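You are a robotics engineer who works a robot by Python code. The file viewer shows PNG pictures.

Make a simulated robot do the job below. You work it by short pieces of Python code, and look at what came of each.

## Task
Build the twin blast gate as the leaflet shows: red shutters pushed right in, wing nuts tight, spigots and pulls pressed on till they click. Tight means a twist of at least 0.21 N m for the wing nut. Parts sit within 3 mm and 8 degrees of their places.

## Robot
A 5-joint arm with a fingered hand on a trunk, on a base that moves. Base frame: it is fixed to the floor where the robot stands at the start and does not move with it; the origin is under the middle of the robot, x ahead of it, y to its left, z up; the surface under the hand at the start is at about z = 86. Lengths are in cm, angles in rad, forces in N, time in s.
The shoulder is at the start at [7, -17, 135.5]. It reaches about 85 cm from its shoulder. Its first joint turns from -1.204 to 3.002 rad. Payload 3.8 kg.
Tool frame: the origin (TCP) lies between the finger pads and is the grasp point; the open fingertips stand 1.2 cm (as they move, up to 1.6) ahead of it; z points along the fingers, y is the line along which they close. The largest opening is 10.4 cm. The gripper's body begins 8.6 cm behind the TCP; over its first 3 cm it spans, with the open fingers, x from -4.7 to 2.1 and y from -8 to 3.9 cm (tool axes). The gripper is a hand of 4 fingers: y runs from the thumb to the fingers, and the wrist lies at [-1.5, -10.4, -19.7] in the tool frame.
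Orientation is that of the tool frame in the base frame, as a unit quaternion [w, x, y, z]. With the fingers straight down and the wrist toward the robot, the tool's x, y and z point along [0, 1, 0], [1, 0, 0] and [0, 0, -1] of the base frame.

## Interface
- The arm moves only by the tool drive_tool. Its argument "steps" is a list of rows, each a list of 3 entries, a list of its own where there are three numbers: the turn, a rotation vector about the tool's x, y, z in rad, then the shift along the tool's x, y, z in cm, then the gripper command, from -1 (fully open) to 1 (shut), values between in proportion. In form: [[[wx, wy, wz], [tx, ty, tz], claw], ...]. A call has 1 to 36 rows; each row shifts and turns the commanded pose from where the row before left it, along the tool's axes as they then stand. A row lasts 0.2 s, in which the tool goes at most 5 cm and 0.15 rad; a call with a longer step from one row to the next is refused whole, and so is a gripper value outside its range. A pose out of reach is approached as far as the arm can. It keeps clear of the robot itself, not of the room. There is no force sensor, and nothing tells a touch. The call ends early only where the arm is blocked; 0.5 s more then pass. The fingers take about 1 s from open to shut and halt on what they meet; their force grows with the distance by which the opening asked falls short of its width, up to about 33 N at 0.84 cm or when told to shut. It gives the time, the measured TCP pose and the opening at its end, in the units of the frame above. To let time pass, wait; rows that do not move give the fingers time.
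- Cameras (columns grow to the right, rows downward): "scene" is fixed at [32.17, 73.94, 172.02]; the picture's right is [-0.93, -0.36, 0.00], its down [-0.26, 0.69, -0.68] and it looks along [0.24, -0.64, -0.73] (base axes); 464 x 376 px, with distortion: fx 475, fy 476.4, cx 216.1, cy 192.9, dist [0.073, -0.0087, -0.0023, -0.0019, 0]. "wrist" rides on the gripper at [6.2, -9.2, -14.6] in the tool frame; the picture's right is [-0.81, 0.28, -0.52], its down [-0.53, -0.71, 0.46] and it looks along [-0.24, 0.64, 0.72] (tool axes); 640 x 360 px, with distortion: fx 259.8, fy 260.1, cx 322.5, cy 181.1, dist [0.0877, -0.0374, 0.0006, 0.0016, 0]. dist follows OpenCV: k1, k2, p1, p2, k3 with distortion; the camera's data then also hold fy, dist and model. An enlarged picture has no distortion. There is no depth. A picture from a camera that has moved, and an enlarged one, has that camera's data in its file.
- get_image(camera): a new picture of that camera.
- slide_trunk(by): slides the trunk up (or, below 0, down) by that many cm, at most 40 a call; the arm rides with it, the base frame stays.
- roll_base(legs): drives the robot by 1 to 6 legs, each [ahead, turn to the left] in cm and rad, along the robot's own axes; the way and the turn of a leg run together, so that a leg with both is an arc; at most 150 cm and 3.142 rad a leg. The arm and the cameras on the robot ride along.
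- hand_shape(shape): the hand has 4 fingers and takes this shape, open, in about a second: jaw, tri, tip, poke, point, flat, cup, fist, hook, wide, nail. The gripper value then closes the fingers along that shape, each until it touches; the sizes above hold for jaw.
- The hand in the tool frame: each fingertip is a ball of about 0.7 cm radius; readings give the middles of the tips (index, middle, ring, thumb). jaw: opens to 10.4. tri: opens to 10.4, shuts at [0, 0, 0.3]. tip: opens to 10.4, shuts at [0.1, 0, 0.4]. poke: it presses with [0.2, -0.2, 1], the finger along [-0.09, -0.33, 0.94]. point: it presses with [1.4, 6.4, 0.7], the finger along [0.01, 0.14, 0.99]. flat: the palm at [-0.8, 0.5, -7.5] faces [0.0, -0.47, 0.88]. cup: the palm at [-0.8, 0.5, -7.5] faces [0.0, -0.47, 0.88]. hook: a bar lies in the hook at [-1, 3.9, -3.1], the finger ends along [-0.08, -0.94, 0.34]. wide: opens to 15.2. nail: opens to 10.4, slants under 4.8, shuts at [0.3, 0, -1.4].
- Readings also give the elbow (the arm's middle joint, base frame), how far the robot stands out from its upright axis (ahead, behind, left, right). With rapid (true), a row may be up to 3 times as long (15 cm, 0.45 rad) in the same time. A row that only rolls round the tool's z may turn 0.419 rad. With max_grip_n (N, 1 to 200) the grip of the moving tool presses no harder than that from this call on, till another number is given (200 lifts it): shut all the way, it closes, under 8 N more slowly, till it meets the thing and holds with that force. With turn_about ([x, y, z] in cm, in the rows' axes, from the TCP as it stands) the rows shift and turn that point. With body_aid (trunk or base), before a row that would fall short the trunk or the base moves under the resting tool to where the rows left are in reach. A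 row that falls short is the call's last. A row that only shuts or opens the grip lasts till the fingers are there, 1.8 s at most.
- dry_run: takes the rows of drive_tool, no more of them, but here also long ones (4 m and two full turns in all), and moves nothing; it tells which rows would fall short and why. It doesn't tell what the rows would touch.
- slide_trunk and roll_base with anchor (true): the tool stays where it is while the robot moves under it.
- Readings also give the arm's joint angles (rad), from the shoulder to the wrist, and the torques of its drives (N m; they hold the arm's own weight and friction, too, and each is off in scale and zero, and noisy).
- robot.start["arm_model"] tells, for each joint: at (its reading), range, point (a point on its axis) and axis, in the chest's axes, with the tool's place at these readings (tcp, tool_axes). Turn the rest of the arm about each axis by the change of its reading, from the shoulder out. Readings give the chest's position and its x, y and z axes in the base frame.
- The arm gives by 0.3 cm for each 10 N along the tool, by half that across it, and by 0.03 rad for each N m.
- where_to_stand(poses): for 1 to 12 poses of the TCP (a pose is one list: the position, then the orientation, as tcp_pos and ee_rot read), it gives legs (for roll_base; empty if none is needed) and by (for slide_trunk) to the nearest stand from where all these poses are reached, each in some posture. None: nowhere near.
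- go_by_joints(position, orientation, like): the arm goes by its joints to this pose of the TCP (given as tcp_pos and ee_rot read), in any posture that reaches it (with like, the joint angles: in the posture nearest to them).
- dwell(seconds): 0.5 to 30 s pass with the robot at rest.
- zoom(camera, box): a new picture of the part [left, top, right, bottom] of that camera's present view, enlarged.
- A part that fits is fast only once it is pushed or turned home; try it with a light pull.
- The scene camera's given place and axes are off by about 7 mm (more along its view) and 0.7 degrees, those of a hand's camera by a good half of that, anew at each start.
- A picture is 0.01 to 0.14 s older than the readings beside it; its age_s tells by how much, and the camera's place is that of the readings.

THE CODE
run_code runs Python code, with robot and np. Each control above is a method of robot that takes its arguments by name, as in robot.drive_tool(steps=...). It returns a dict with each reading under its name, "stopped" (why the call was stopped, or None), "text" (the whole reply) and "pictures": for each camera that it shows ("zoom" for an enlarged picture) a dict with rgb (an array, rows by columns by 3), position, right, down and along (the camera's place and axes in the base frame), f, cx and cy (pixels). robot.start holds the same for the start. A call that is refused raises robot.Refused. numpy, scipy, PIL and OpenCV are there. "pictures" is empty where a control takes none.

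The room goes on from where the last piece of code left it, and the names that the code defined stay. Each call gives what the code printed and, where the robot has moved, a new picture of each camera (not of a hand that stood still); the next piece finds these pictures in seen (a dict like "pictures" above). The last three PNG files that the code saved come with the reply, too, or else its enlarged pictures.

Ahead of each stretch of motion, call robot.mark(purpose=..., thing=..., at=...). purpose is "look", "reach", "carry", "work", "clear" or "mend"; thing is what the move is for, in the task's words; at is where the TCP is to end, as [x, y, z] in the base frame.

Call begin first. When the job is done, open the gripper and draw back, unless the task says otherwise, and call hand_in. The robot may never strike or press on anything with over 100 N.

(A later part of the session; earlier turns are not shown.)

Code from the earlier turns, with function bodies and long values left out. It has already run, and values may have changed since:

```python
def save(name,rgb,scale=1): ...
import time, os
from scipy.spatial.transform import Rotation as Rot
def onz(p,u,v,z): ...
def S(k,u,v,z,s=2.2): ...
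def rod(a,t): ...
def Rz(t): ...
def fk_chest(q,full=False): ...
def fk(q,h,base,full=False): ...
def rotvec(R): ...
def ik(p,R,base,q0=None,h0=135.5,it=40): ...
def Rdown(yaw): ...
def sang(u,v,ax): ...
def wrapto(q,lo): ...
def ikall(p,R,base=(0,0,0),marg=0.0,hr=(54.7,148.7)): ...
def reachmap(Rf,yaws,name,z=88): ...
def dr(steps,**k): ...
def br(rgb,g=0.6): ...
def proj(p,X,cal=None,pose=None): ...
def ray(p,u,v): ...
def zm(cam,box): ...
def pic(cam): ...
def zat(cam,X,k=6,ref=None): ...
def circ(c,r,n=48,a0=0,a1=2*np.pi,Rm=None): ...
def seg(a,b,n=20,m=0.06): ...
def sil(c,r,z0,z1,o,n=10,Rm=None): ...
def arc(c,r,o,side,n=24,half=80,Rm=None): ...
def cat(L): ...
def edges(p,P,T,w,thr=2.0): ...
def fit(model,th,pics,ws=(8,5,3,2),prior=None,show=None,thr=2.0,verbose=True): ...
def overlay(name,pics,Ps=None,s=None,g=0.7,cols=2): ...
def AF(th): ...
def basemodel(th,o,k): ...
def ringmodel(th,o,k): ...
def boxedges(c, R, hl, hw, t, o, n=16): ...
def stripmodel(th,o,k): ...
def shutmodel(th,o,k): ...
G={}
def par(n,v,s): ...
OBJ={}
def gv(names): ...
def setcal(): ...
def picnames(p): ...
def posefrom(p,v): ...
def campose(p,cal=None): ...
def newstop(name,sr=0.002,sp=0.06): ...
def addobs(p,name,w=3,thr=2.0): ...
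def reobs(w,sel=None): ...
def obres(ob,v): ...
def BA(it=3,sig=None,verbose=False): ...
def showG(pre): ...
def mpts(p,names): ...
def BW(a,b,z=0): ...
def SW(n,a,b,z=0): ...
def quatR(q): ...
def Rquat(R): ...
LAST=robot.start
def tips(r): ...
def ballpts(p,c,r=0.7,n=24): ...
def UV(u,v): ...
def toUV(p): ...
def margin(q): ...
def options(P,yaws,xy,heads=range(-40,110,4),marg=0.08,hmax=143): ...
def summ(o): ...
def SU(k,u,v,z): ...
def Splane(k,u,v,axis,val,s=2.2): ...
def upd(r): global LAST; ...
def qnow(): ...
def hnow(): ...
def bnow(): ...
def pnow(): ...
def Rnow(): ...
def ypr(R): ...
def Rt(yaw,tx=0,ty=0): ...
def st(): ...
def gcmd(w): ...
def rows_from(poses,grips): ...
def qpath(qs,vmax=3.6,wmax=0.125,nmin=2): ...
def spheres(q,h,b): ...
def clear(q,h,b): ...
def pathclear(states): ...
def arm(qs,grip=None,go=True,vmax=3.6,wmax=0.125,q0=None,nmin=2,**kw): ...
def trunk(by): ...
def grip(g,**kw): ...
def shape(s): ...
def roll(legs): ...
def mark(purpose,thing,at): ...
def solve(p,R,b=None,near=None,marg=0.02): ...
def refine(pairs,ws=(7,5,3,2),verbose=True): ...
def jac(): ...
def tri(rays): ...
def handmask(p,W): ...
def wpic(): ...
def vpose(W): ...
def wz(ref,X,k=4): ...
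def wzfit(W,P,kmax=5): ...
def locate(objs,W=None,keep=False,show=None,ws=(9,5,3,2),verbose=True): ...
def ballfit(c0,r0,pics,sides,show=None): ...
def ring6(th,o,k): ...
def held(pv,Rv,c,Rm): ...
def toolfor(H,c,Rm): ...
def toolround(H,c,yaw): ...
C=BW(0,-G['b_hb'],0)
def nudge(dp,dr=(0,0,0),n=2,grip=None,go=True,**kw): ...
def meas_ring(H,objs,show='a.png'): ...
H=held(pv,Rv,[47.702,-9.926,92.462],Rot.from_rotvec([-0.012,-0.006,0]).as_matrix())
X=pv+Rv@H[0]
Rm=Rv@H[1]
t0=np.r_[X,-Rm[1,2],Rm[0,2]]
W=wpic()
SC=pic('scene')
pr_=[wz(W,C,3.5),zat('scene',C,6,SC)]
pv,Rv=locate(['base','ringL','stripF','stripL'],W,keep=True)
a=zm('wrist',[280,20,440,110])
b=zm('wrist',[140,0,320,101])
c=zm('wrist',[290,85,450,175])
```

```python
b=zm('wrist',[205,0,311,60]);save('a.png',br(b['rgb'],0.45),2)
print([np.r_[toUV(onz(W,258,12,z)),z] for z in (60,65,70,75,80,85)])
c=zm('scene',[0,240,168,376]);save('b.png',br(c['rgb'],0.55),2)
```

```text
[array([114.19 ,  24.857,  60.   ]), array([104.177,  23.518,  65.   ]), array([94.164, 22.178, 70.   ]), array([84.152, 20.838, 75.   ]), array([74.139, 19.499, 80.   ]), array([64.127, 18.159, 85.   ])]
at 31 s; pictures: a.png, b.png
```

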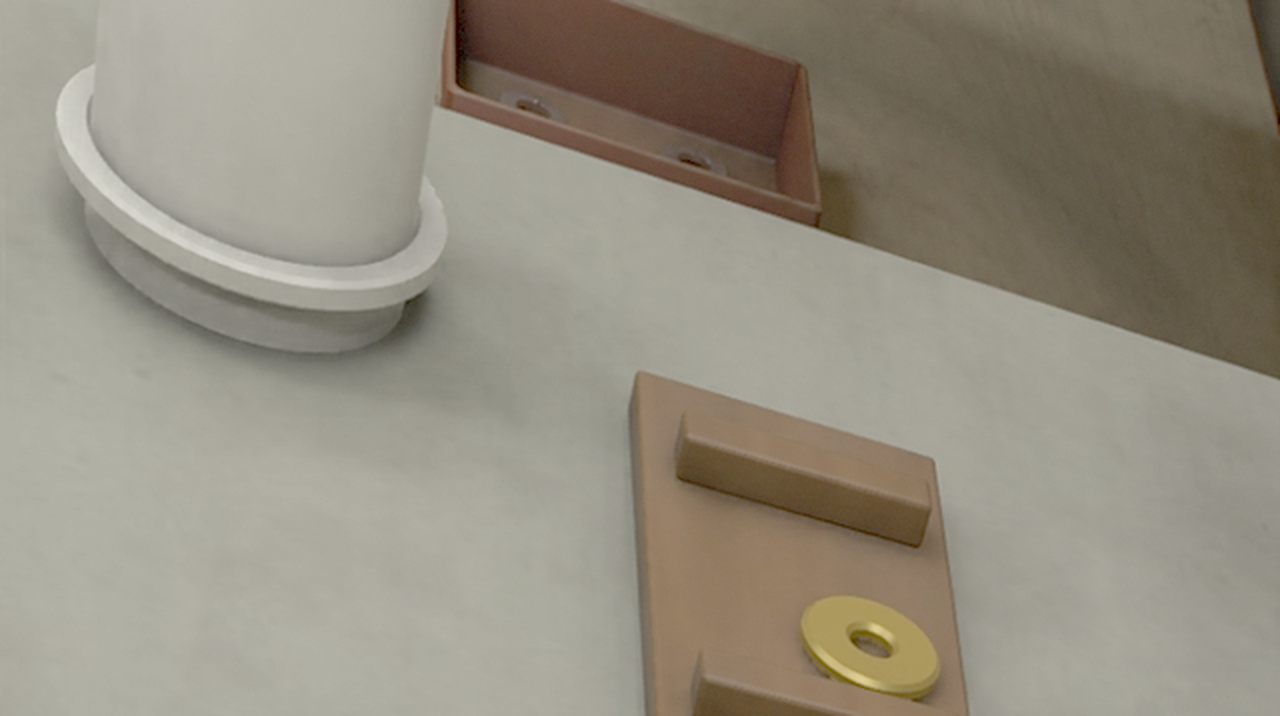

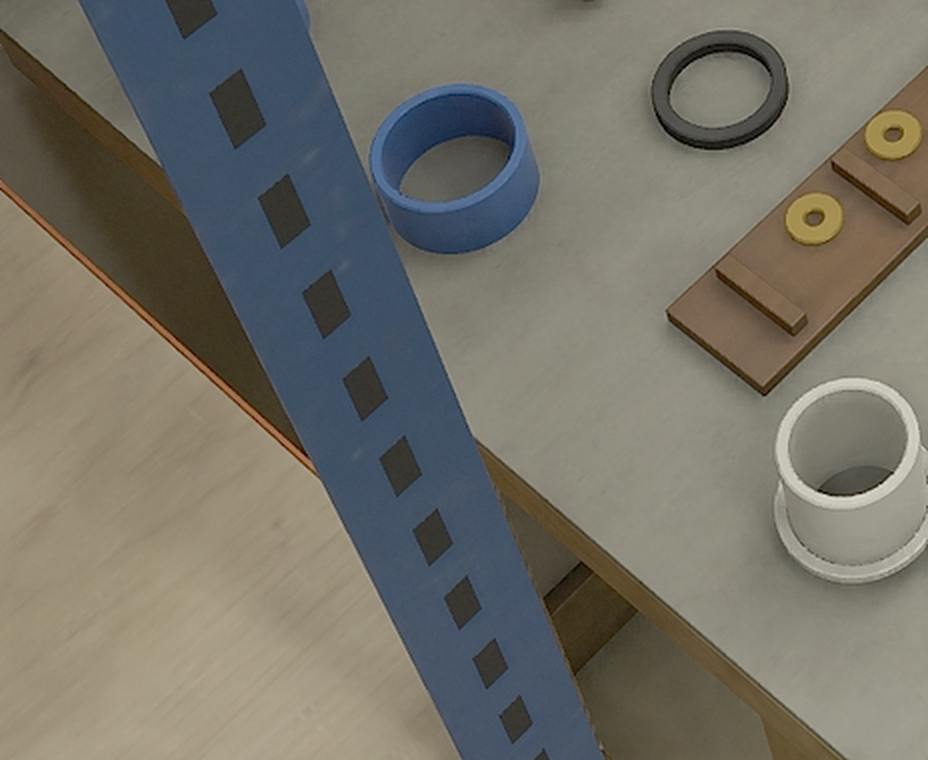

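```python
lib5=r'''
def legend(b,d,a):
    ch=d*np.sinc(a/2/np.pi);return np.array([b[0]+ch*np.cos(b[2]+a/2),b[1]+ch*np.sin(b[2]+a/2),b[2]+a])
def legpath(b,legs,n=10):
    out=[]
    for d,a in legs:
        out+=[legend(b,d*t,a*t) for t in np.linspace(0,1,n)];b=out[-1]
    return out
def baseok(b):
    u,v=toUV(b[:2]);return v<-25.5 and -8<u<50
def cond(q):
    p,R=fk_chest(q);_,_,pts,axs=fk_chest(q,True);J=np.zeros((6,6));J[:3,:5]=np.cross(axs,p-pts).T;J[3:,:5]=30*axs.T;J[2,5]=30
    Ji=np.linalg.inv(J)
    return np.abs(Ji[5,:2]*30).max(),np.linalg.norm(Ji[:5,:2],2)*57.3
def qcost(q,h):
    m=margin(q);s,c=cond(q)
    return 6*max(0,0.2-m)/0.2+max(0,s-0.8)*2+max(0,c-4)*0.4+max(0,112-h)*0.15+max(0,h-137)*0.5
def plan(poses,b0=None,q0=None,ds=np.arange(-30,31,3.),das=np.radians(np.arange(-80,81,3.)),top=6,minclear=2.0,extra=None,marg=0.07,wq=1.0,verbose=True):
    b0=bnow() if b0 is None else b0;q0=qnow() if q0 is None else q0;out=[]
    for d in ds:
        for a in das:
            b=legend(b0,d,a)
            if not(baseok(b) and baseok(legend(b0,d/2,a/2))): continue
            for k,(p,R) in enumerate(poses):
                for q,h in ikall(p,R,b,marg=marg,hr=(100,141)):
                    c=qcost(q,h)+0.04*abs(d)+0.8*abs(a)+wq*np.linalg.norm(q-q0)+(0.5 if abs(d)+abs(a)>1e-6 else 0)
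                    out.append([c,d,a,k,q,h,b])
    out.sort(key=lambda x:x[0]);res=[]
    for o in out:
        cl=clear(o[4],o[5],o[6]);cl.pop('table');m=min(cl.values())
        if m<minclear or (extra and not extra(o)): continue
        res.append(o)
        if verbose: print('c %.2f d %.0f a %.0f pose %d'%(o[0],o[1],np.degrees(o[2]),o[3]),ypr(poses[o[3]][1]).round(0),o[4],'h %.1f'%o[5],'uv',toUV(o[6]).round(0),'hd %.0f'%np.degrees(o[6][2]),'cond',np.round(cond(o[4]),1),'clear %.1f'%m,min(cl,key=cl.get))
        if len(res)>=top: break
    return res
def moderr(): return pnow()-fk(qnow(),hnow(),bnow())[0]
'''
open('lib5.py','w').write(lib5);exec(lib5)
Pr=np.array([G['ringLx'],G['ringLy'],G['zt']+1.33])
t=time.time();res=plan([(Pr,Rt(y)) for y in (20,35,50,65,80,95)]);print(time.time()-t)
```

```text
c 1.84 d 12 a 31 pose 3 [65.  0.  0.] [-0.894  1.974  1.75  -0.089  1.865] h 123.5 uv [ 12. -26.] hd 57 cond [0.8 3.1] clear 13.7 upright
c 1.88 d 12 a 34 pose 3 [65.  0.  0.] [-0.911  1.867  1.714 -0.09   1.799] h 125.9 uv [ 12. -26.] hd 60 cond [0.8 3.1] clear 13.7 upright
c 1.93 d 9 a 37 pose 3 [65.  0.  0.] [-0.919  1.854  1.611 -0.019  1.828] h 125.8 uv [ 10. -28.] hd 63 cond [0.8 3.1] clear 13.7 upright
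c 1.93 d 9 a 34 pose 3 [65.  0.  0.] [-0.906  1.955  1.645 -0.019  1.887] h 123.6 uv [ 10. -27.] hd 60 cond [0.8 3.2] clear 13.7 upright
c 1.99 d 12 a 37 pose 3 [65.  0.  0.] [-0.921  1.763  1.672 -0.081  1.736] h 128.0 uv [ 12. -26.] hd 63 cond [0.8 3. ] clear 13.7 upright
c 2.01 d 6 a 40 pose 3 [65.  0.  0.] [-0.928  1.844  1.507  0.052  1.859] h 125.5 uv [  7. -29.] hd 66 cond [0.8 3.2] clear 13.7 upright
1.7515039443969727
at 31 s; pictures: none, as the robot has not moved
```

```python
mark('reach','seal ring',Pr)
o=res[0];print(pathclear([(qnow(),hnow(),b) for b in legpath(bnow(),[(o[1],o[2])])]))
roll([(o[1],o[2])]);st();print(o[6])
q,h=solve(Pr,Rt(65));arm(q);st()
pv,Rv=locate(['ringL','stripL','stripF'],keep=True,show='a.png')
```

```text
({}, 'tcp z 100.4..100.4')
t 33.5 tcp [ 55.49  24.17 100.41] ypr [76.044  1.272  8.508] w 6.92 q [-0.888  1.915  2.11  -0.209  1.74 ] h 137.53 base [ 8.97   7.95  56.941] moderr [0.063 0.034 0.059] [-0.    -0.001 -0.002] tq [8.18 7.86 0.93 0.03 0.29]
[8.865 7.85  0.997]
t 35.2 tcp [ 70.36  23.28 101.16] ypr [65.042  0.     0.   ] w 6.92 q [-0.894  1.974  1.754 -0.091  1.862] h 137.72 base [ 9.07   7.76  56.961] moderr [-0.211  0.092 -0.172] [ 0.001  0.    -0.001] tq [ 9.03  9.06 -0.97 -0.22  0.3 ]
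vis [ 70.293  23.416 101.141] [65.092 -0.037  0.043] adj [-0.269 -0.454 -0.269 -0.067  0.136 -0.019] n [('ringL', 120), ('stripL', 120), ('stripF', 83)] med 0.19 inl 1.00
at 35 s; pictures: scene, wrist, a.png
```

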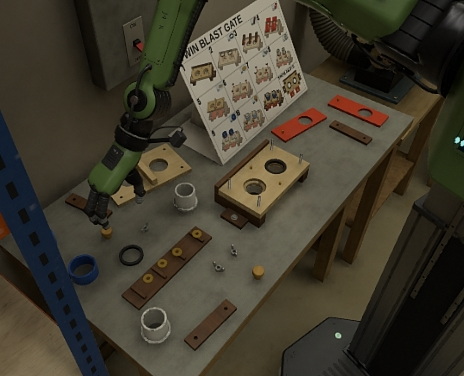

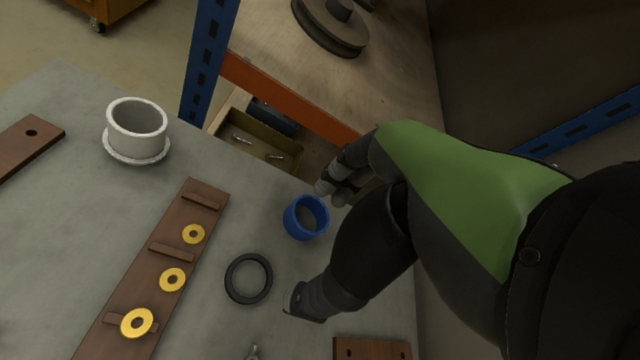

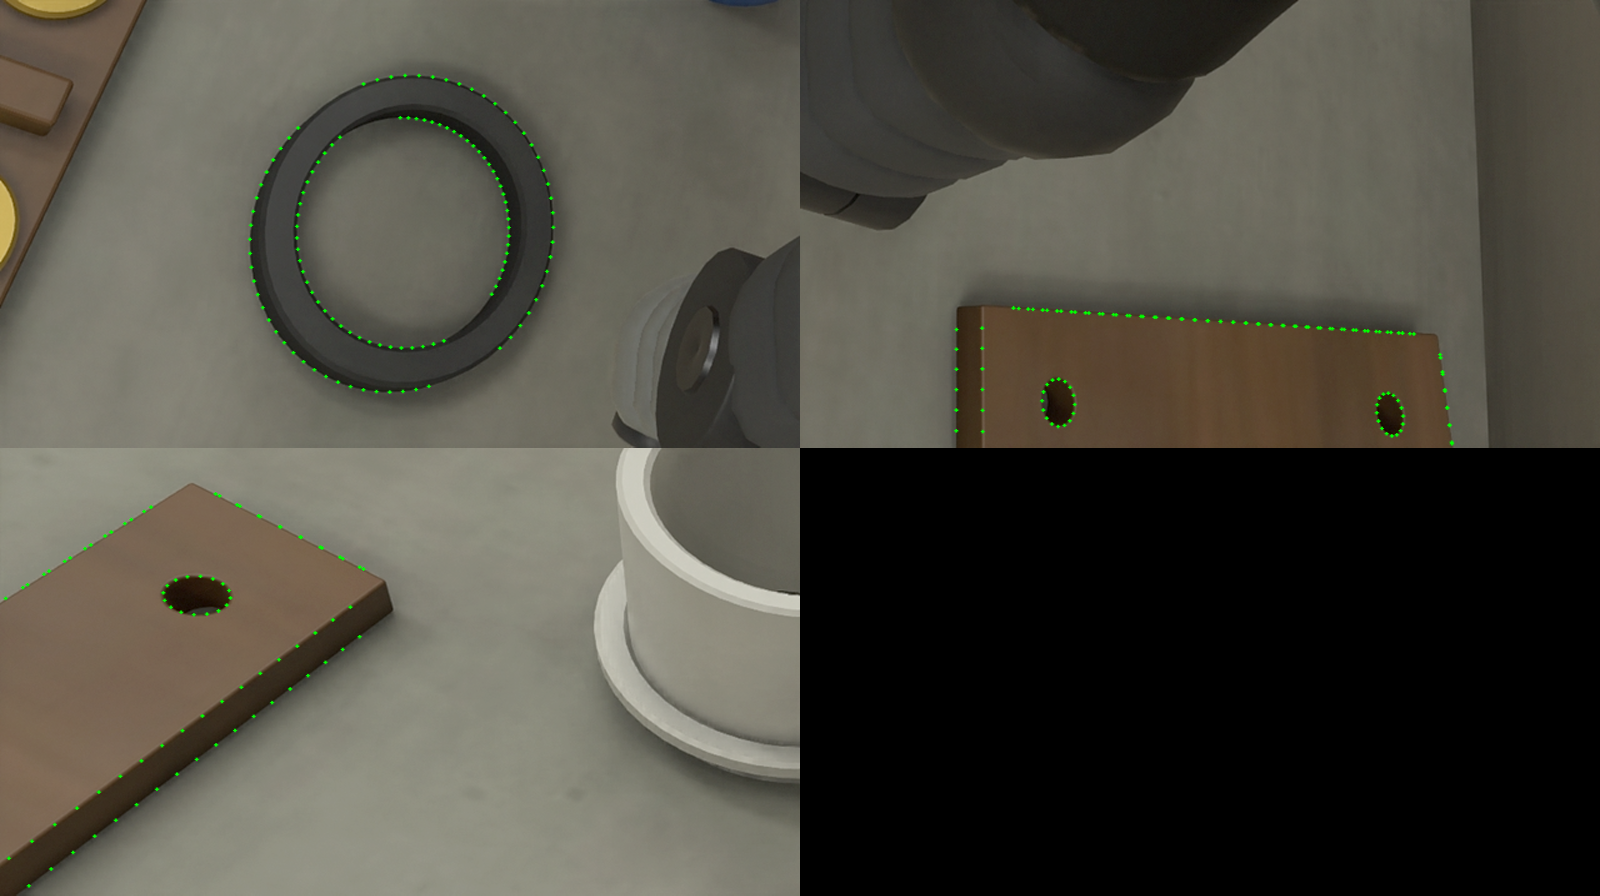

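```python
BA(2);W=locate.W;Wk1=W
b=zm('wrist',[190,90,350,180]);save('a.png',br(b['rgb'],0.5),2)
for z in (86,100,110): print(z,[toUV(onz(W,*p,z)).round(1) for p in [(180,120),(200,125),(198,0),(238,0)]])
Pr=np.array([G['ringLx'],G['ringLy'],G['zt']+1.33]);pv,Rv=vpose(W);print(Rv.T@(Pr-pv))
trunk(Pr[2]-pv[2]);st()
pv,Rv=locate(['ringL','stripL','stripF'],show='b.png');print(Rv.T@(Pr-pv),LAST['fingertips'])
```

```text
86 [array([61.2, 13.1]), array([61.9, 15.3]), array([86.2,  4.3]), array([94.1,  8.4])]
100 [array([50.2, 16.7]), array([50.6, 17.8]), array([63.7, 11.9]), array([67.9, 14.1])]
110 [array([42.4, 19.2]), array([42.6, 19.6]), array([47.6, 17.3]), array([49.3, 18.2])]
[-0.186  0.052 13.963]
t 37.3 tcp [70.37 23.46 87.4 ] ypr [65.042 -0.025 -0.112] w 6.93 q [-0.894  1.976  1.754 -0.093  1.864] h 123.54 base [ 9.04   7.9   56.961] moderr [-0.218  0.09   0.209] [ 0.    -0.     0.001] tq [ 8.97  8.88 -0.99 -0.21  0.3 ]
vis [70.381 23.564 87.447] [64.999  0.025 -0.035] adj [ 0.996  0.739 -1.699  0.011  0.104  0.047] n [('ringL', 72), ('stripL', 51), ('stripF', 6)] med 0.14 inl 0.99
[-0.23  -0.167  0.271] [[0.91, 4.11, 0.48], [-0.9, 4.21, 0.42], [-2.47, -0.7, -5.56], [0.03, -4.32, 0.19]]
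at 37 s; pictures: scene, wrist, a.png, b.png
```

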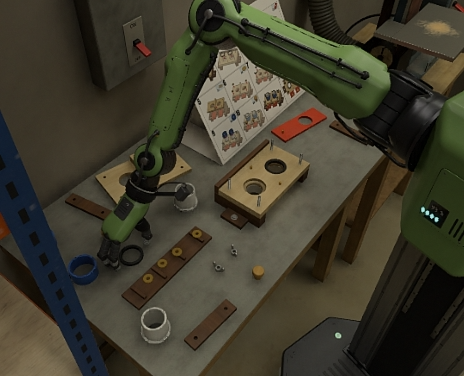

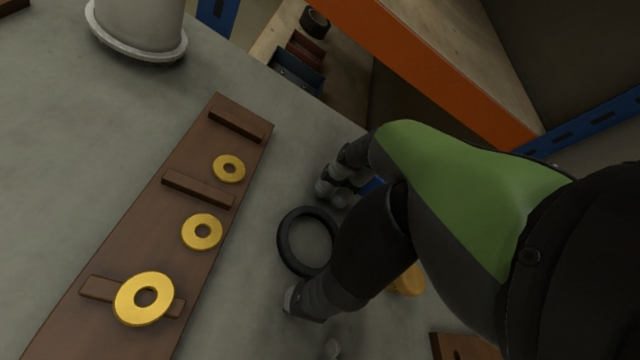

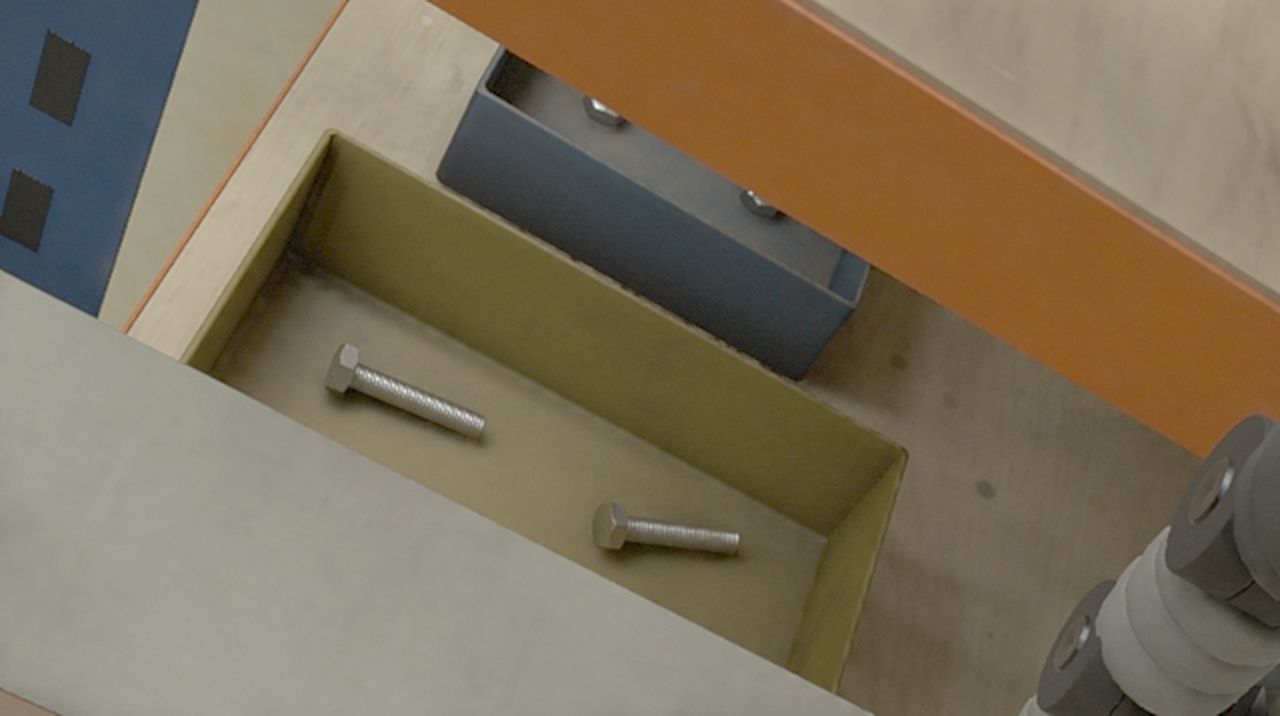

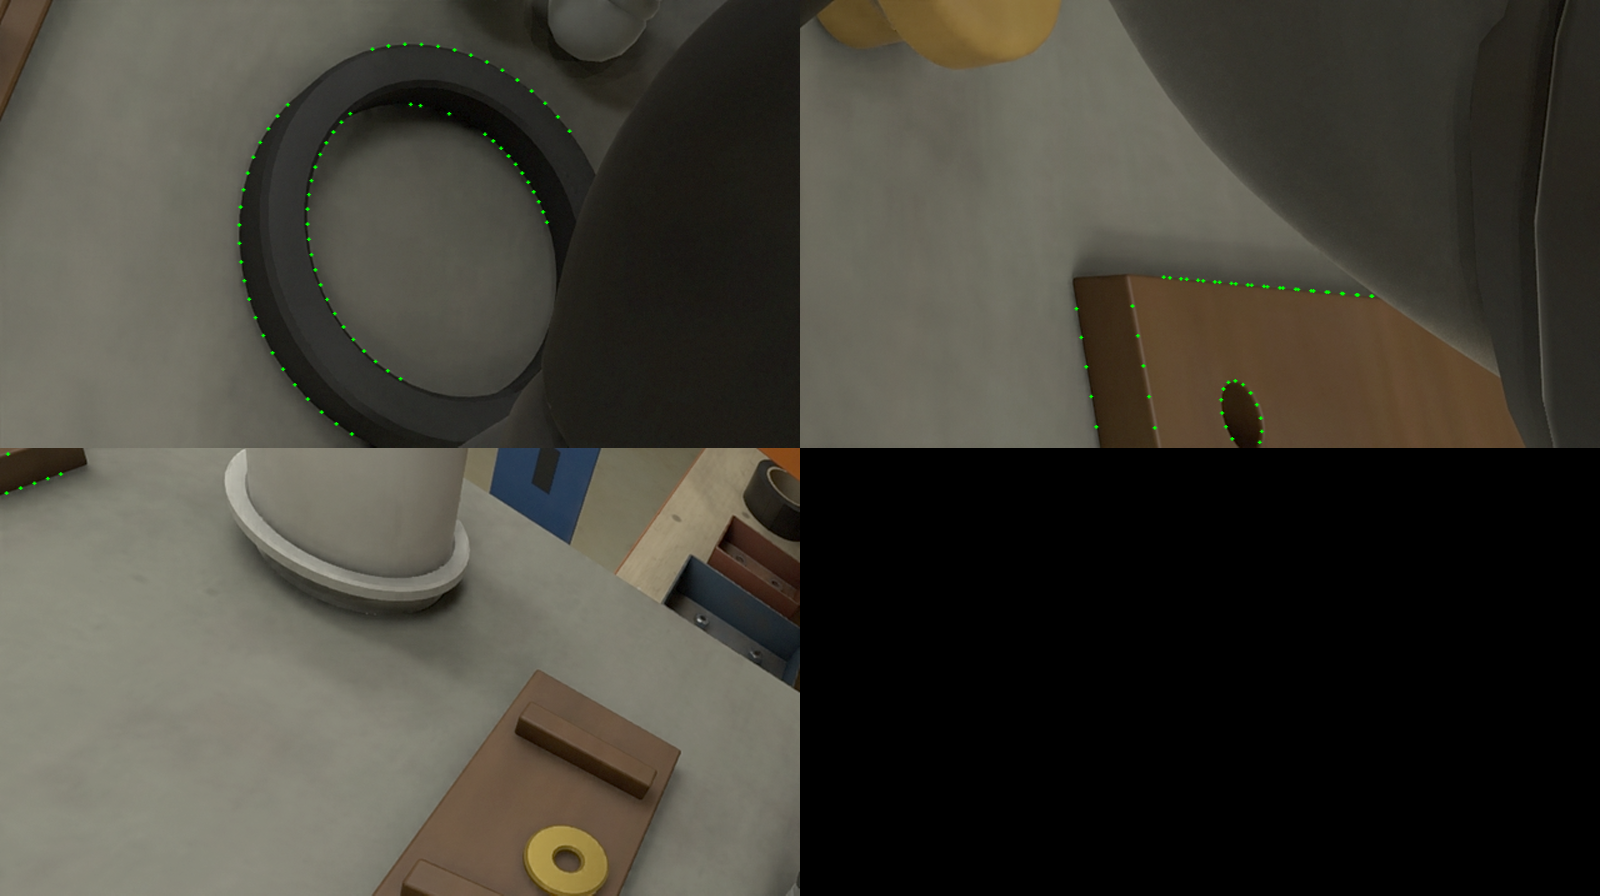

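```python
upd(robot.dwell(seconds=0.6));st();print(LAST['trunk travel left (down, up)'])
pv,Rv=locate(['ringL','stripL','stripF']);print(Rv.T@(Pr-pv),LAST['fingertips'])
overlay('a.png',[zat('scene',Pr,6)])
```

```text
t 37.9 tcp [70.37 23.44 87.35] ypr [65.042 -0.025 -0.112] w 6.93 q [-0.894  1.977  1.756 -0.093  1.864] h 123.53 base [ 9.08   7.9   56.961] moderr [-0.164  0.031  0.167] [ 0.001 -0.001 -0.001] tq [ 9.08  8.66 -1.16 -0.13  0.24]
[-68.9, 25.1]
vis [70.361 23.531 87.383] [65.     0.092 -0.032] adj [ 0.541  0.878 -1.688 -0.009  0.091  0.033] n [('ringL', 73), ('stripL', 49), ('stripF', 6)] med 0.15 inl 0.98
[-0.234 -0.128  0.206] [[0.91, 4.11, 0.48], [-0.9, 4.21, 0.42], [-2.47, -0.7, -5.56], [0.03, -4.32, 0.19]]
at 38 s; pictures: scene, wrist, a.png
```

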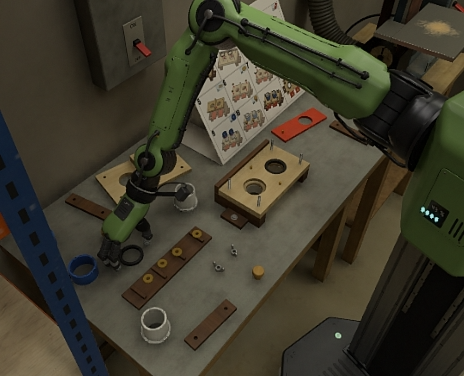

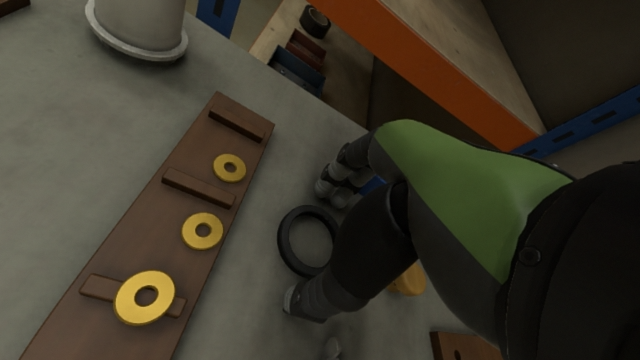

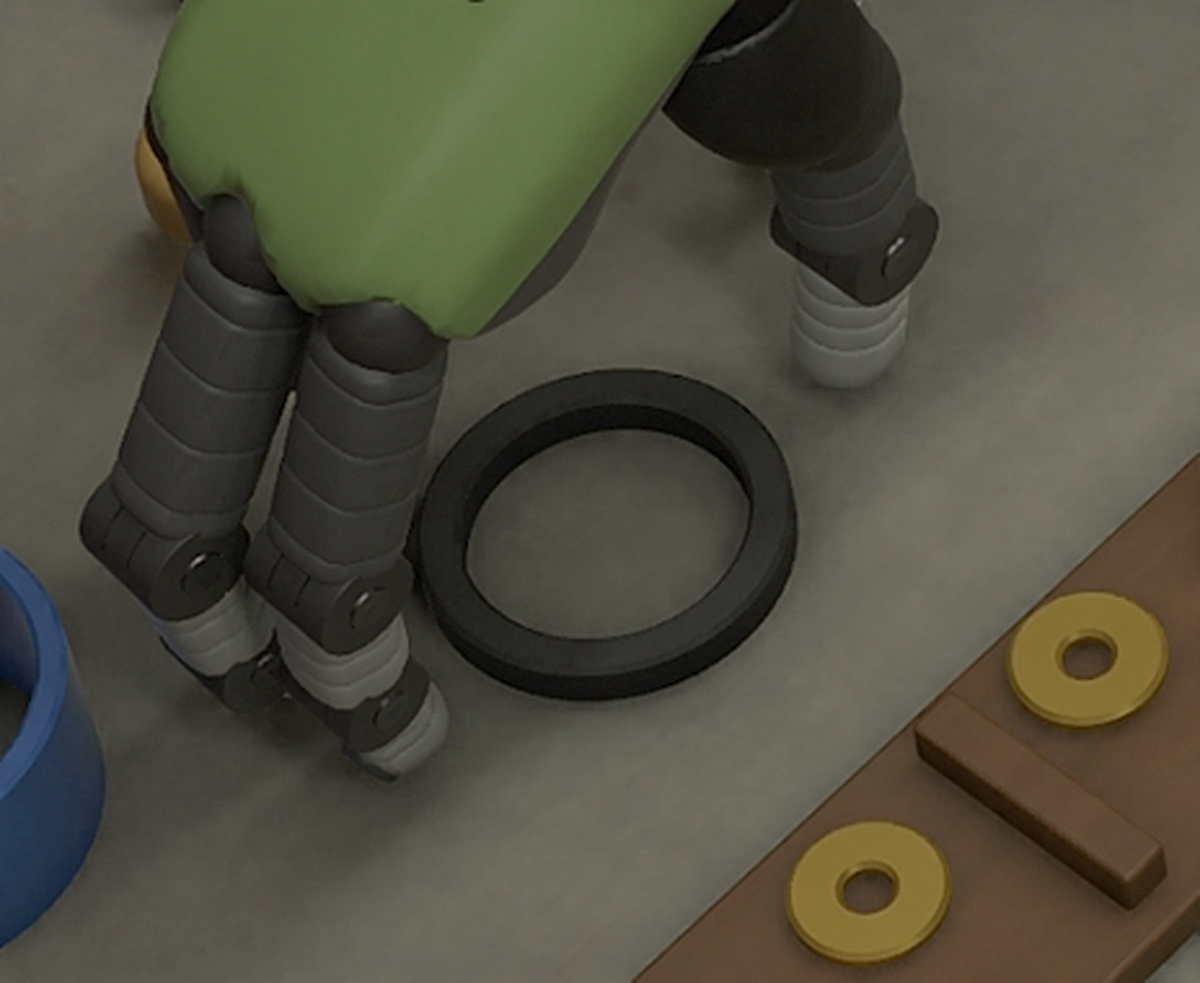

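```python
def dqfor(dp,dr=(0,0,0),wr=(3,3,3),q=None,wp=(1,1,1)):
    q0=qnow() if q is None else q;h,b=hnow(),bnow();p0,R0=fk(q0,h,b);pt=p0+dp;Rt_=Rot.from_rotvec(dr).as_matrix()@R0;q=q0.copy()
    Wm=np.r_[wp,wr]
    for _ in range(12):
        p,R,pts,axs=fk(q,h,b,True);J=np.vstack([np.cross(axs,p-pts).T,axs.T]);e=np.r_[pt-p,rotvec(Rt_@R.T)]
        q=q+np.linalg.lstsq(J*Wm[:,None],e*Wm,rcond=None)[0]
    p,R=fk(q,h,b);return q,pt-p,np.degrees(rotvec(Rt_@R.T))
dp=Rv@[-0.2,0,0.2];q,ep,er=dqfor(dp);print(ep,er)
arm(q,grip=gcmd(6.2));st()
grip(1,max_grip_n=8);st();print(LAST['fingertips'])
```

```text
[ 0.003  0.006 -0.009] [0.75  0.022 0.259]
t 38.8 tcp [70.85 23.34 87.21] ypr [64.594  0.26  -0.411] w 6.18 q [-0.899  1.984  1.751 -0.101  1.873] h 123.52 base [ 8.82   7.86  56.961] moderr [0.248 0.015 0.06 ] [-0.001  0.003  0.   ] tq [ 8.45  7.26 -0.8  -0.09  0.19]
t 39.7 tcp [70.87 23.35 87.22] ypr [64.594  0.148 -0.386] w 4.68 q [-0.899  1.983  1.751 -0.099  1.874] h 123.53 base [ 8.82   7.87  56.961] moderr [0.318 0.028 0.079] [ 0.    -0.     0.001] tq [ 7.86  7.9  -0.76  0.11  0.22]
[[0.91, 3.13, 0.38], [-0.84, 2.9, 0.39], [-2.47, -0.64, -5.42], [-0.02, -3.14, 0.26]]
at 40 s; pictures: scene, wrist
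```

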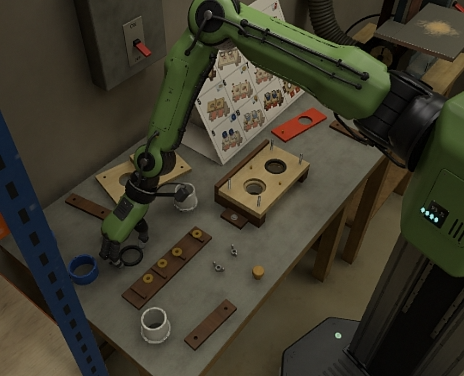

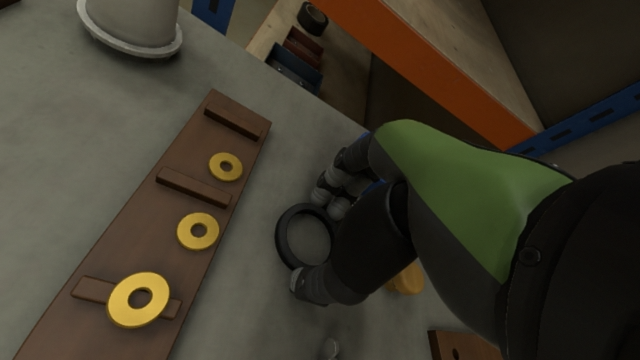

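```python
pv,Rv=locate(['stripL','stripF']);W=locate.W;SC=pic('scene')
pr_=[wz(W,Pr-[0,0,1],3.5),zat('scene',Pr,6,SC)]
t=fit(ringmodel,[Pr[0],Pr[1],G['zt'],G['r_ro'],G['r_ri'],G['r_t']],pr_,ws=(8,6,3,2),prior=[1,1,.001,.001,.001,.001],show='a.png');print(Rv.T@(t[:3]-pv),t[:2]-Pr[:2])
```

```text
vis [70.85  23.379 87.128] [64.61   0.128 -0.431] adj [-0.177 -0.321 -0.658 -0.02   0.029 -0.092] n [('stripL', 53), ('stripF', 3)] med 0.24 inl 1.00
fit [70.536 23.408 85.846  2.613  2.002  0.734] n 180 med 0.37 inl 0.91
[ 0.305 -0.106  1.28 ] [0.017 0.093]
at 40 s; pictures: a.png
```

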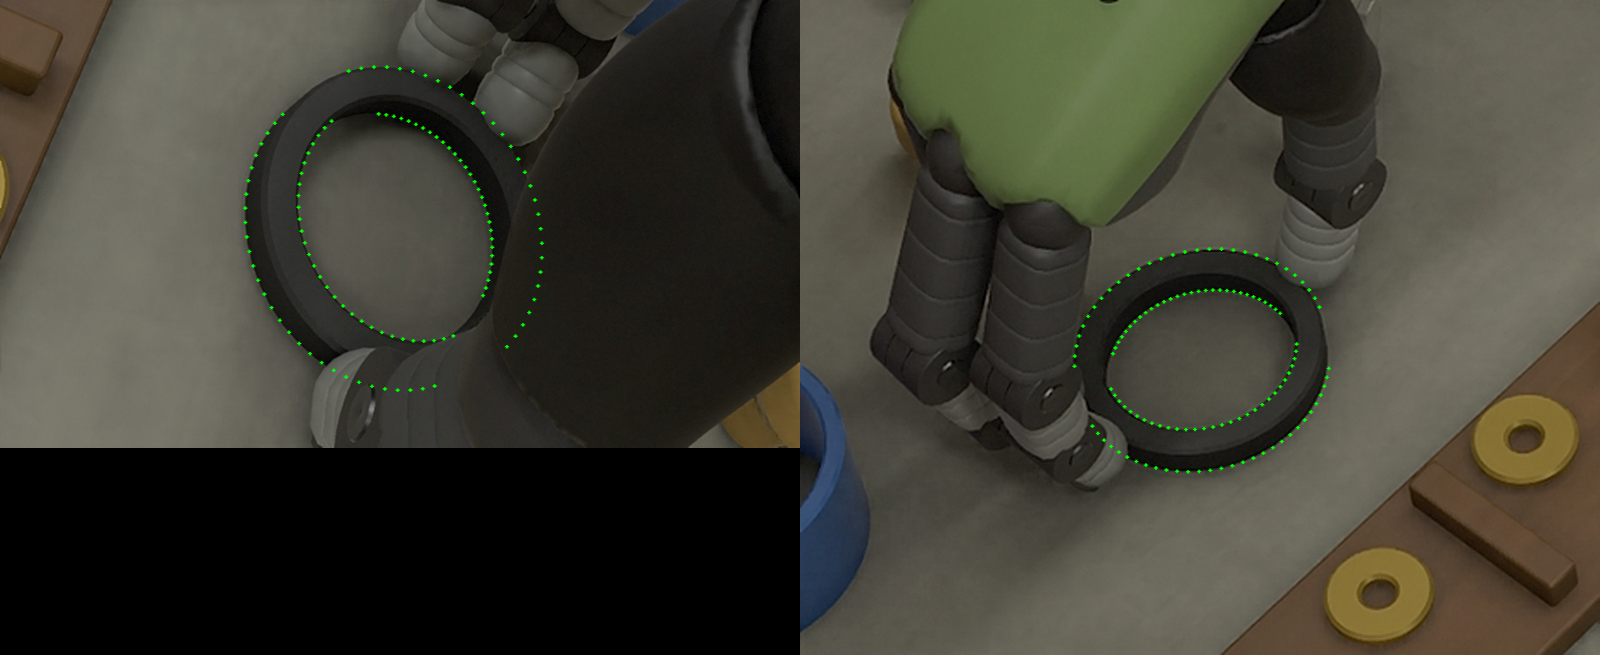

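```python
C=BW(0,G['b_hb'],0)
mark('carry','seal ring',C+[0,0,1.5])
for n in('ringR','ringR2','ringL'): pass
trunk(11);st();print(LAST['fingertips'])
pv,Rv=locate(['stripL','stripF']);W=locate.W;X=pv+Rv@[0.3,-0.1,1.35]
pr_=[wz(W,X,3.5),zat('scene',X,6)]
overlay('b.png',pr_,[ring6(np.r_[X,0,0],campose(p)[0],0)[0] for p in pr_])
```

```text
t 41.5 tcp [70.7  23.3  98.01] ypr [64.593  0.483 -0.461] w 0.78 q [-0.904  1.988  1.751 -0.101  1.878] h 134.69 base [ 8.87   7.9   56.961] moderr [ 0.144 -0.013 -0.182] [-0.001  0.     0.001] tq [ 9.41  8.87 -1.5  -0.05  0.31]
[[0.84, 1.18, 0.51], [-0.86, 0.91, 0.46], [-2.54, -0.63, -5.64], [-0.09, -1.33, 0.31]]
vis [70.696 23.377 97.918] [64.563  0.475 -0.345] adj [ 0.688  0.111 -0.031 -0.004  0.077 -0.092] n [('stripL', 124), ('stripF', 63)] med 0.22 inl 1.00
at 42 s; pictures: scene, wrist, b.png
```

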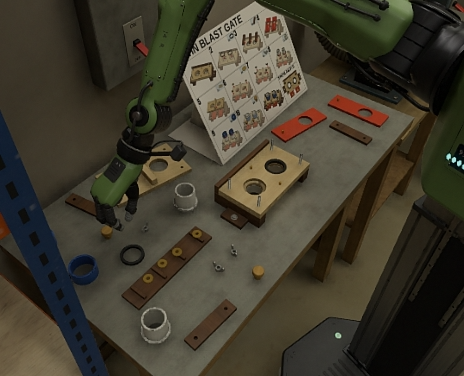

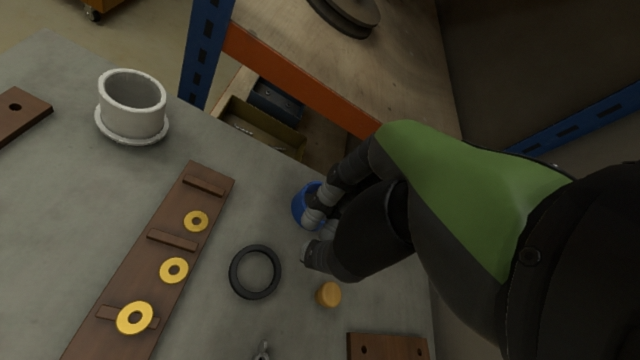

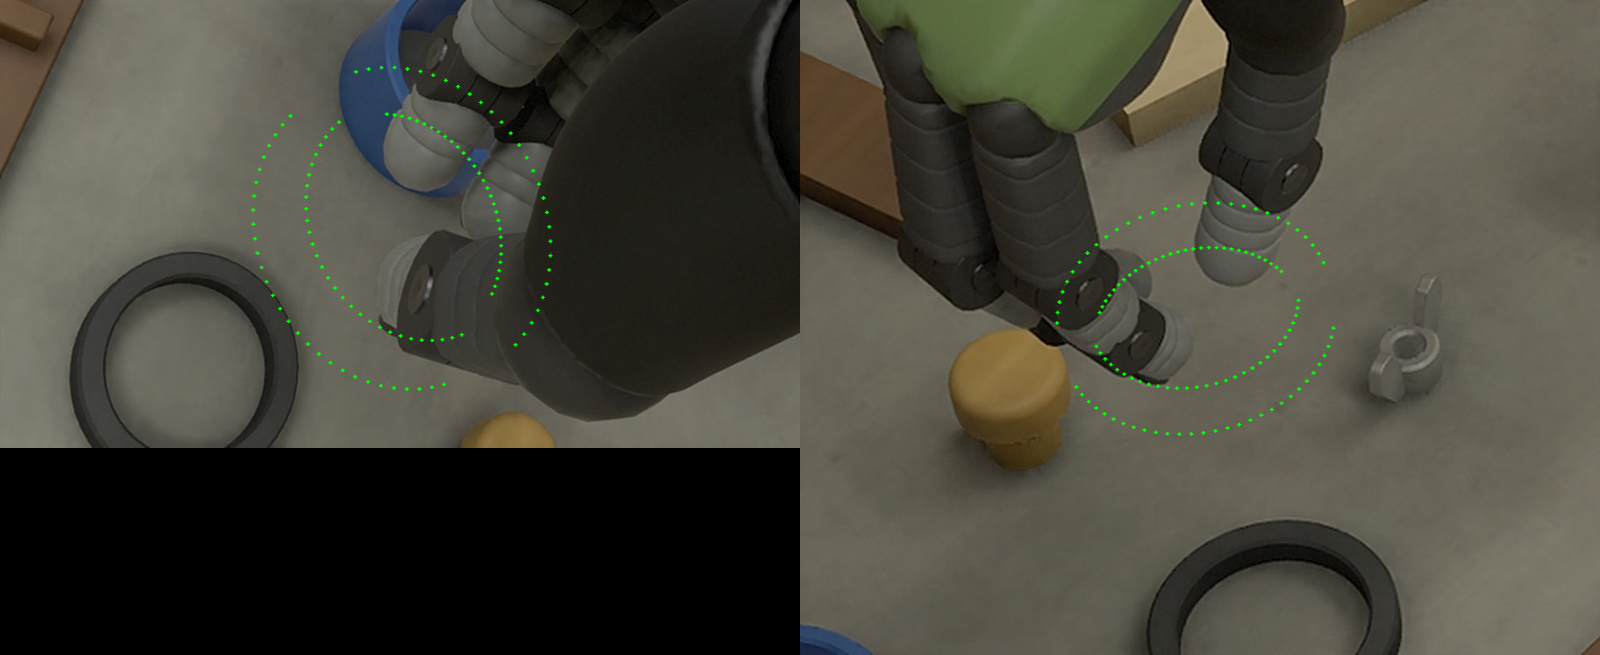

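```python
OBS_frozen=True
c=onz(W,255,271,G['zt']+.7)
pr_=[wz(W,c,4),zat('scene',c,6)]
t=fit(ringmodel,[c[0],c[1],G['zt'],G['r_ro'],G['r_ri'],G['r_t']],pr_,ws=(10,6,3,2),prior=[1,1,.001,.001,.001,.001])
par('ringL2x',t[0],2);par('ringL2y',t[1],2);OBJ['ringL2']=(ringmodel,['ringL2x','ringL2y','zt','r_ro','r_ri','r_t'])
CMD=[]
_dt=robot.drive_tool
R=Rt(65);Pw=np.r_[t[:2],G['zt']]+R@[-0.3,-2.31,0]
mark('mend','seal ring',Pw+[0,0,0.3])
shape('nail');print(LAST['fingertips'])
q,h=solve(Pw,R);arm(q,grip=gcmd(1.7),nmin=6);st();print(LAST['fingertips'])
pv,Rv=locate(['ringL2','stripL','stripF']);W=locate.W;X=pv+Rv@[0,0,-1]
ps=[wz(W,X,4),zat('scene',X,6)];T=np.array(LAST['fingertips'])@Rv.T+pv
overlay('a.png',ps,[np.vstack([ballpts(p,c) for c in T]) for p in ps],g=0.5)
```

```text
fit [70.387 23.14  85.847  2.613  2.002  0.734] n 240 med 0.12 inl 1.0
[[0.23, 5.63, 0.31], [-0.83, -0.43, -4.58], [-2.54, -0.63, -5.64], [0.02, -5.77, 0.21]]
t 45.0 tcp [69.78 20.68 96.24] ypr [65.042  0.361  0.038] w 1.79 q [-0.908  1.885  1.758 -0.096  1.773] h 134.73 base [ 8.88   7.91  56.961] moderr [ 0.044 -0.127  0.002] [-0.001 -0.001 -0.001] tq [ 8.    8.49 -0.81 -0.09  0.25]
[[0.4, 1.56, -1.44], [-0.82, -0.3, -4.83], [-2.6, -0.66, -5.5], [0.34, -1.69, -1.5]]
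vis [69.77  20.74  96.148] [65.044  0.321  0.192] adj [ 0.578 -0.145  0.015 -0.01   0.06  -0.092] n [('ringL2', 120), ('stripL', 178), ('stripF', 89)] med 0.20 inl 1.00
at 45 s; pictures: scene, wrist, a.png
```

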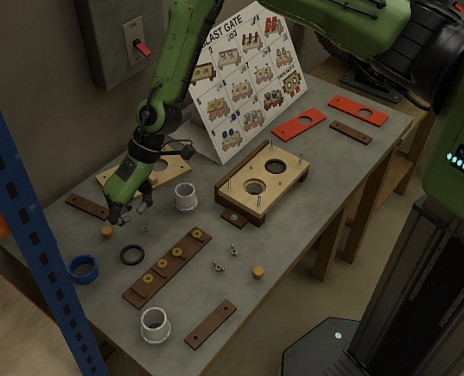

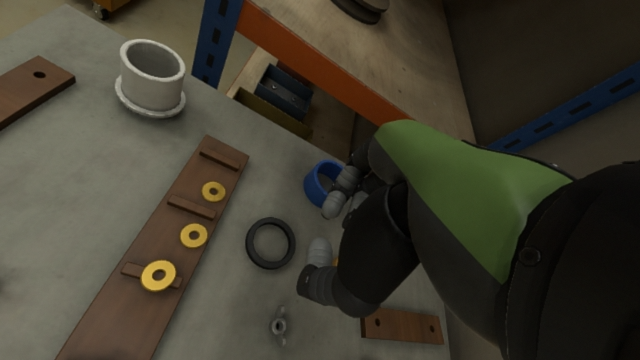

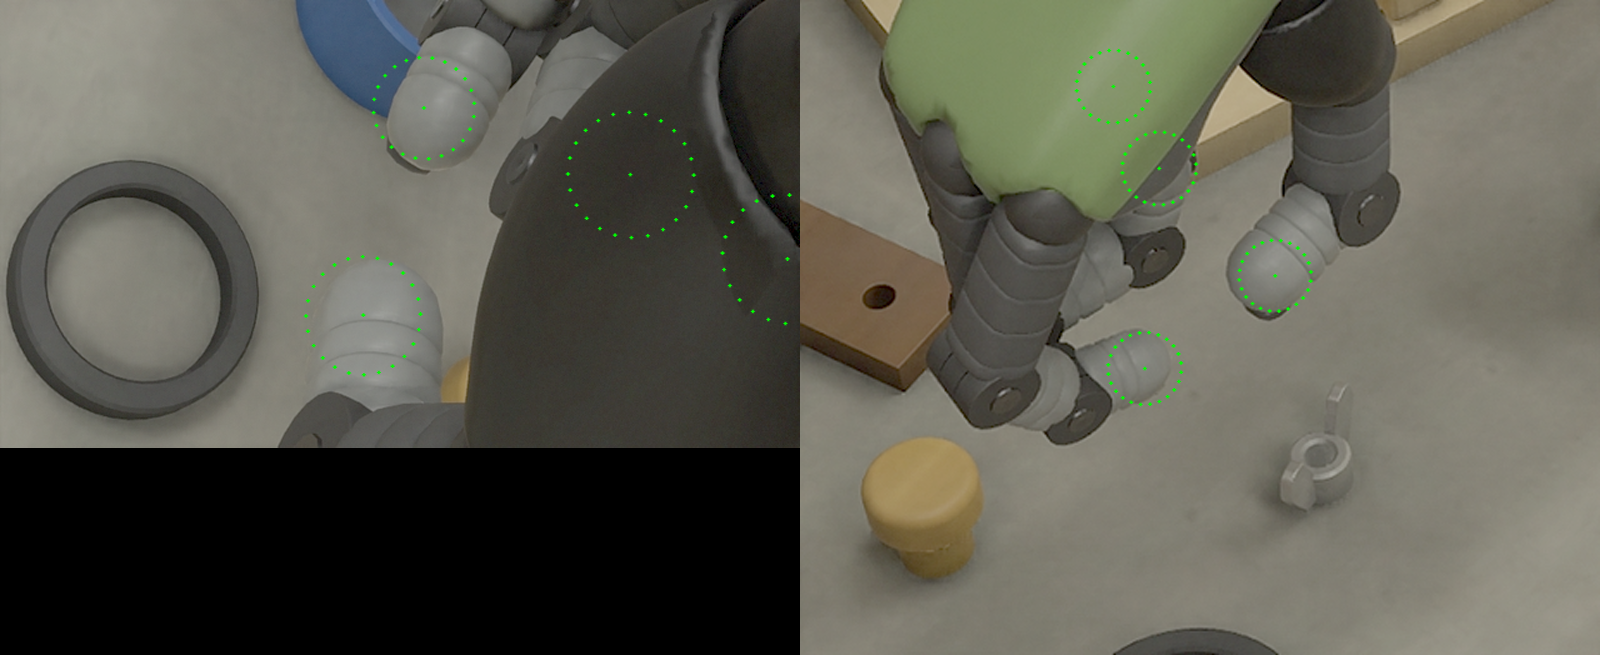

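```python
ps=[wz(W,(T[0]+T[3])/2,5),zat('scene',(T[0]+T[3])/2,6)]
save('a.png',br(ps[0]['rgb'],0.45),2)
save('b.png',br(ps[1]['rgb'][100:290,100:350],0.45),5)
```

```text
at 45 s; pictures: a.png, b.png
```

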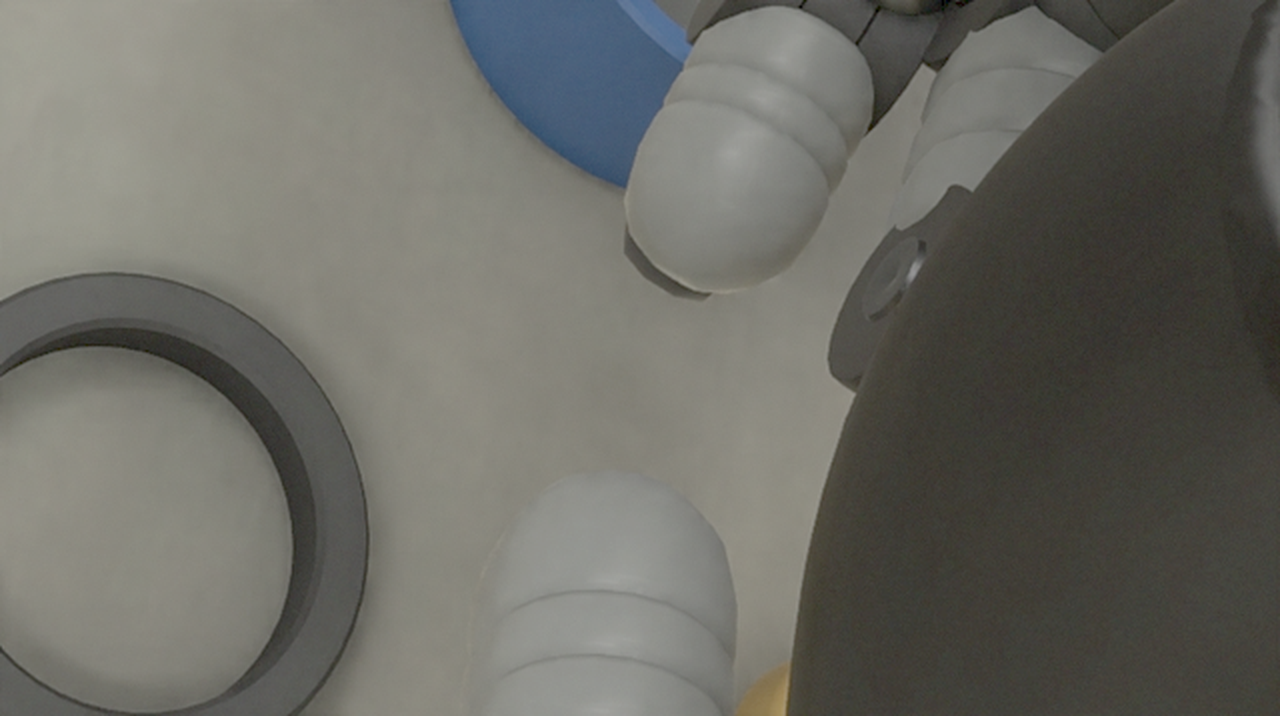

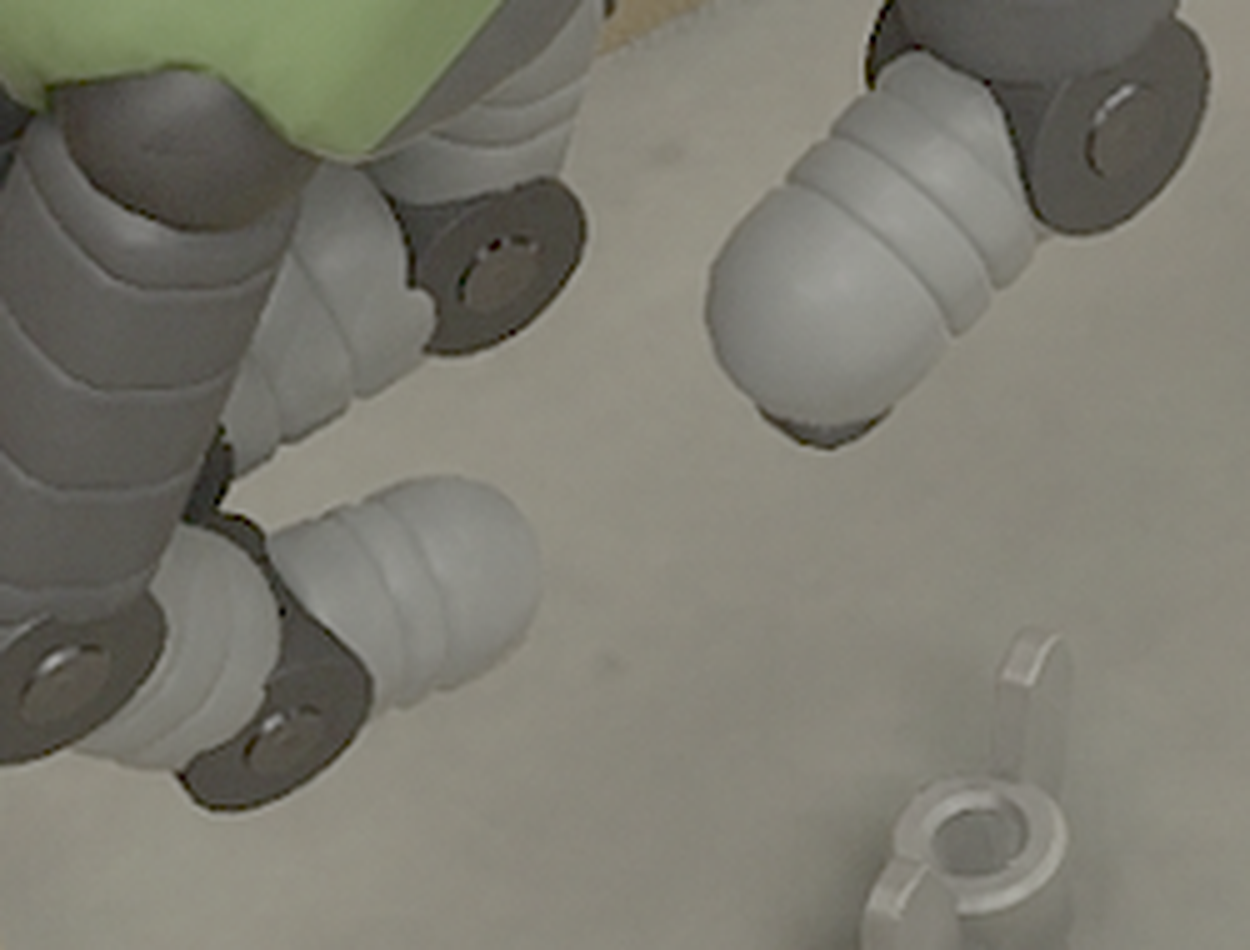

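```python
wr=lambda u,v:ray(ps[0],u/2-.25,v/2-.25)
sr=lambda u,v:ray(ps[1],(u+.5)/5-.5+100,(v+.5)/5-.5+100)
for nm,a,b in [('index',(728,192),(443,580)),('thumb',(610,592),(826,303)),('idxDIP',None,(283,737)),('thDIP',None,(1128,132))]:
    if a is None: continue
    X_,e=tri([wr(*a),sr(*b)]);print(nm,Rv.T@(X_-pv),e)
def toolplane(o,d,x):
    ot=Rv.T@(o-pv);dt=Rv.T@d;return ot+dt*(x-ot[0])/dt[0]
for x in (0.0,0.15,0.3): print(x,'index nail',toolplane(*wr(663,290),x),'thumb nail',toolplane(*sr(805,445),x))
print('corners',[toolplane(*wr(*p),x) for p,x in [((626,252),0.5),((703,298),-0.15)]])
print('DIP index',toolplane(*sr(283,737),0.95),'PIP',toolplane(*sr(65,682),1.0),'thumb IP',toolplane(*sr(1128,132),1.05))
print(Rv.T@sr(805,445)[1],Rv.T@wr(663,290)[1])
```

```text
index [ 0.106  1.589 -1.322] [0.031, 0.031]
thumb [ 0.133 -1.669 -1.522] [0.017, 0.017]
0.0 index nail [ 0.     1.121 -0.588] thumb nail [-0.    -1.392 -0.128]
0.15 index nail [ 0.15   0.876 -0.939] thumb nail [ 0.15  -1.306 -0.326]
0.3 index nail [ 0.3    0.632 -1.289] thumb nail [ 0.3   -1.22  -0.524]
corners [array([ 0.5  ,  0.993, -0.93 ]), array([-0.15 ,  0.982, -0.957])]
DIP index [ 0.95   3.394 -1.928] PIP [ 1.     4.819 -3.767] thumb IP [ 1.05  -3.692 -2.399]
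[-0.57  -0.326  0.754] [-0.331  0.54   0.774]
at 45 s; pictures: none, as the robot has not moved
```

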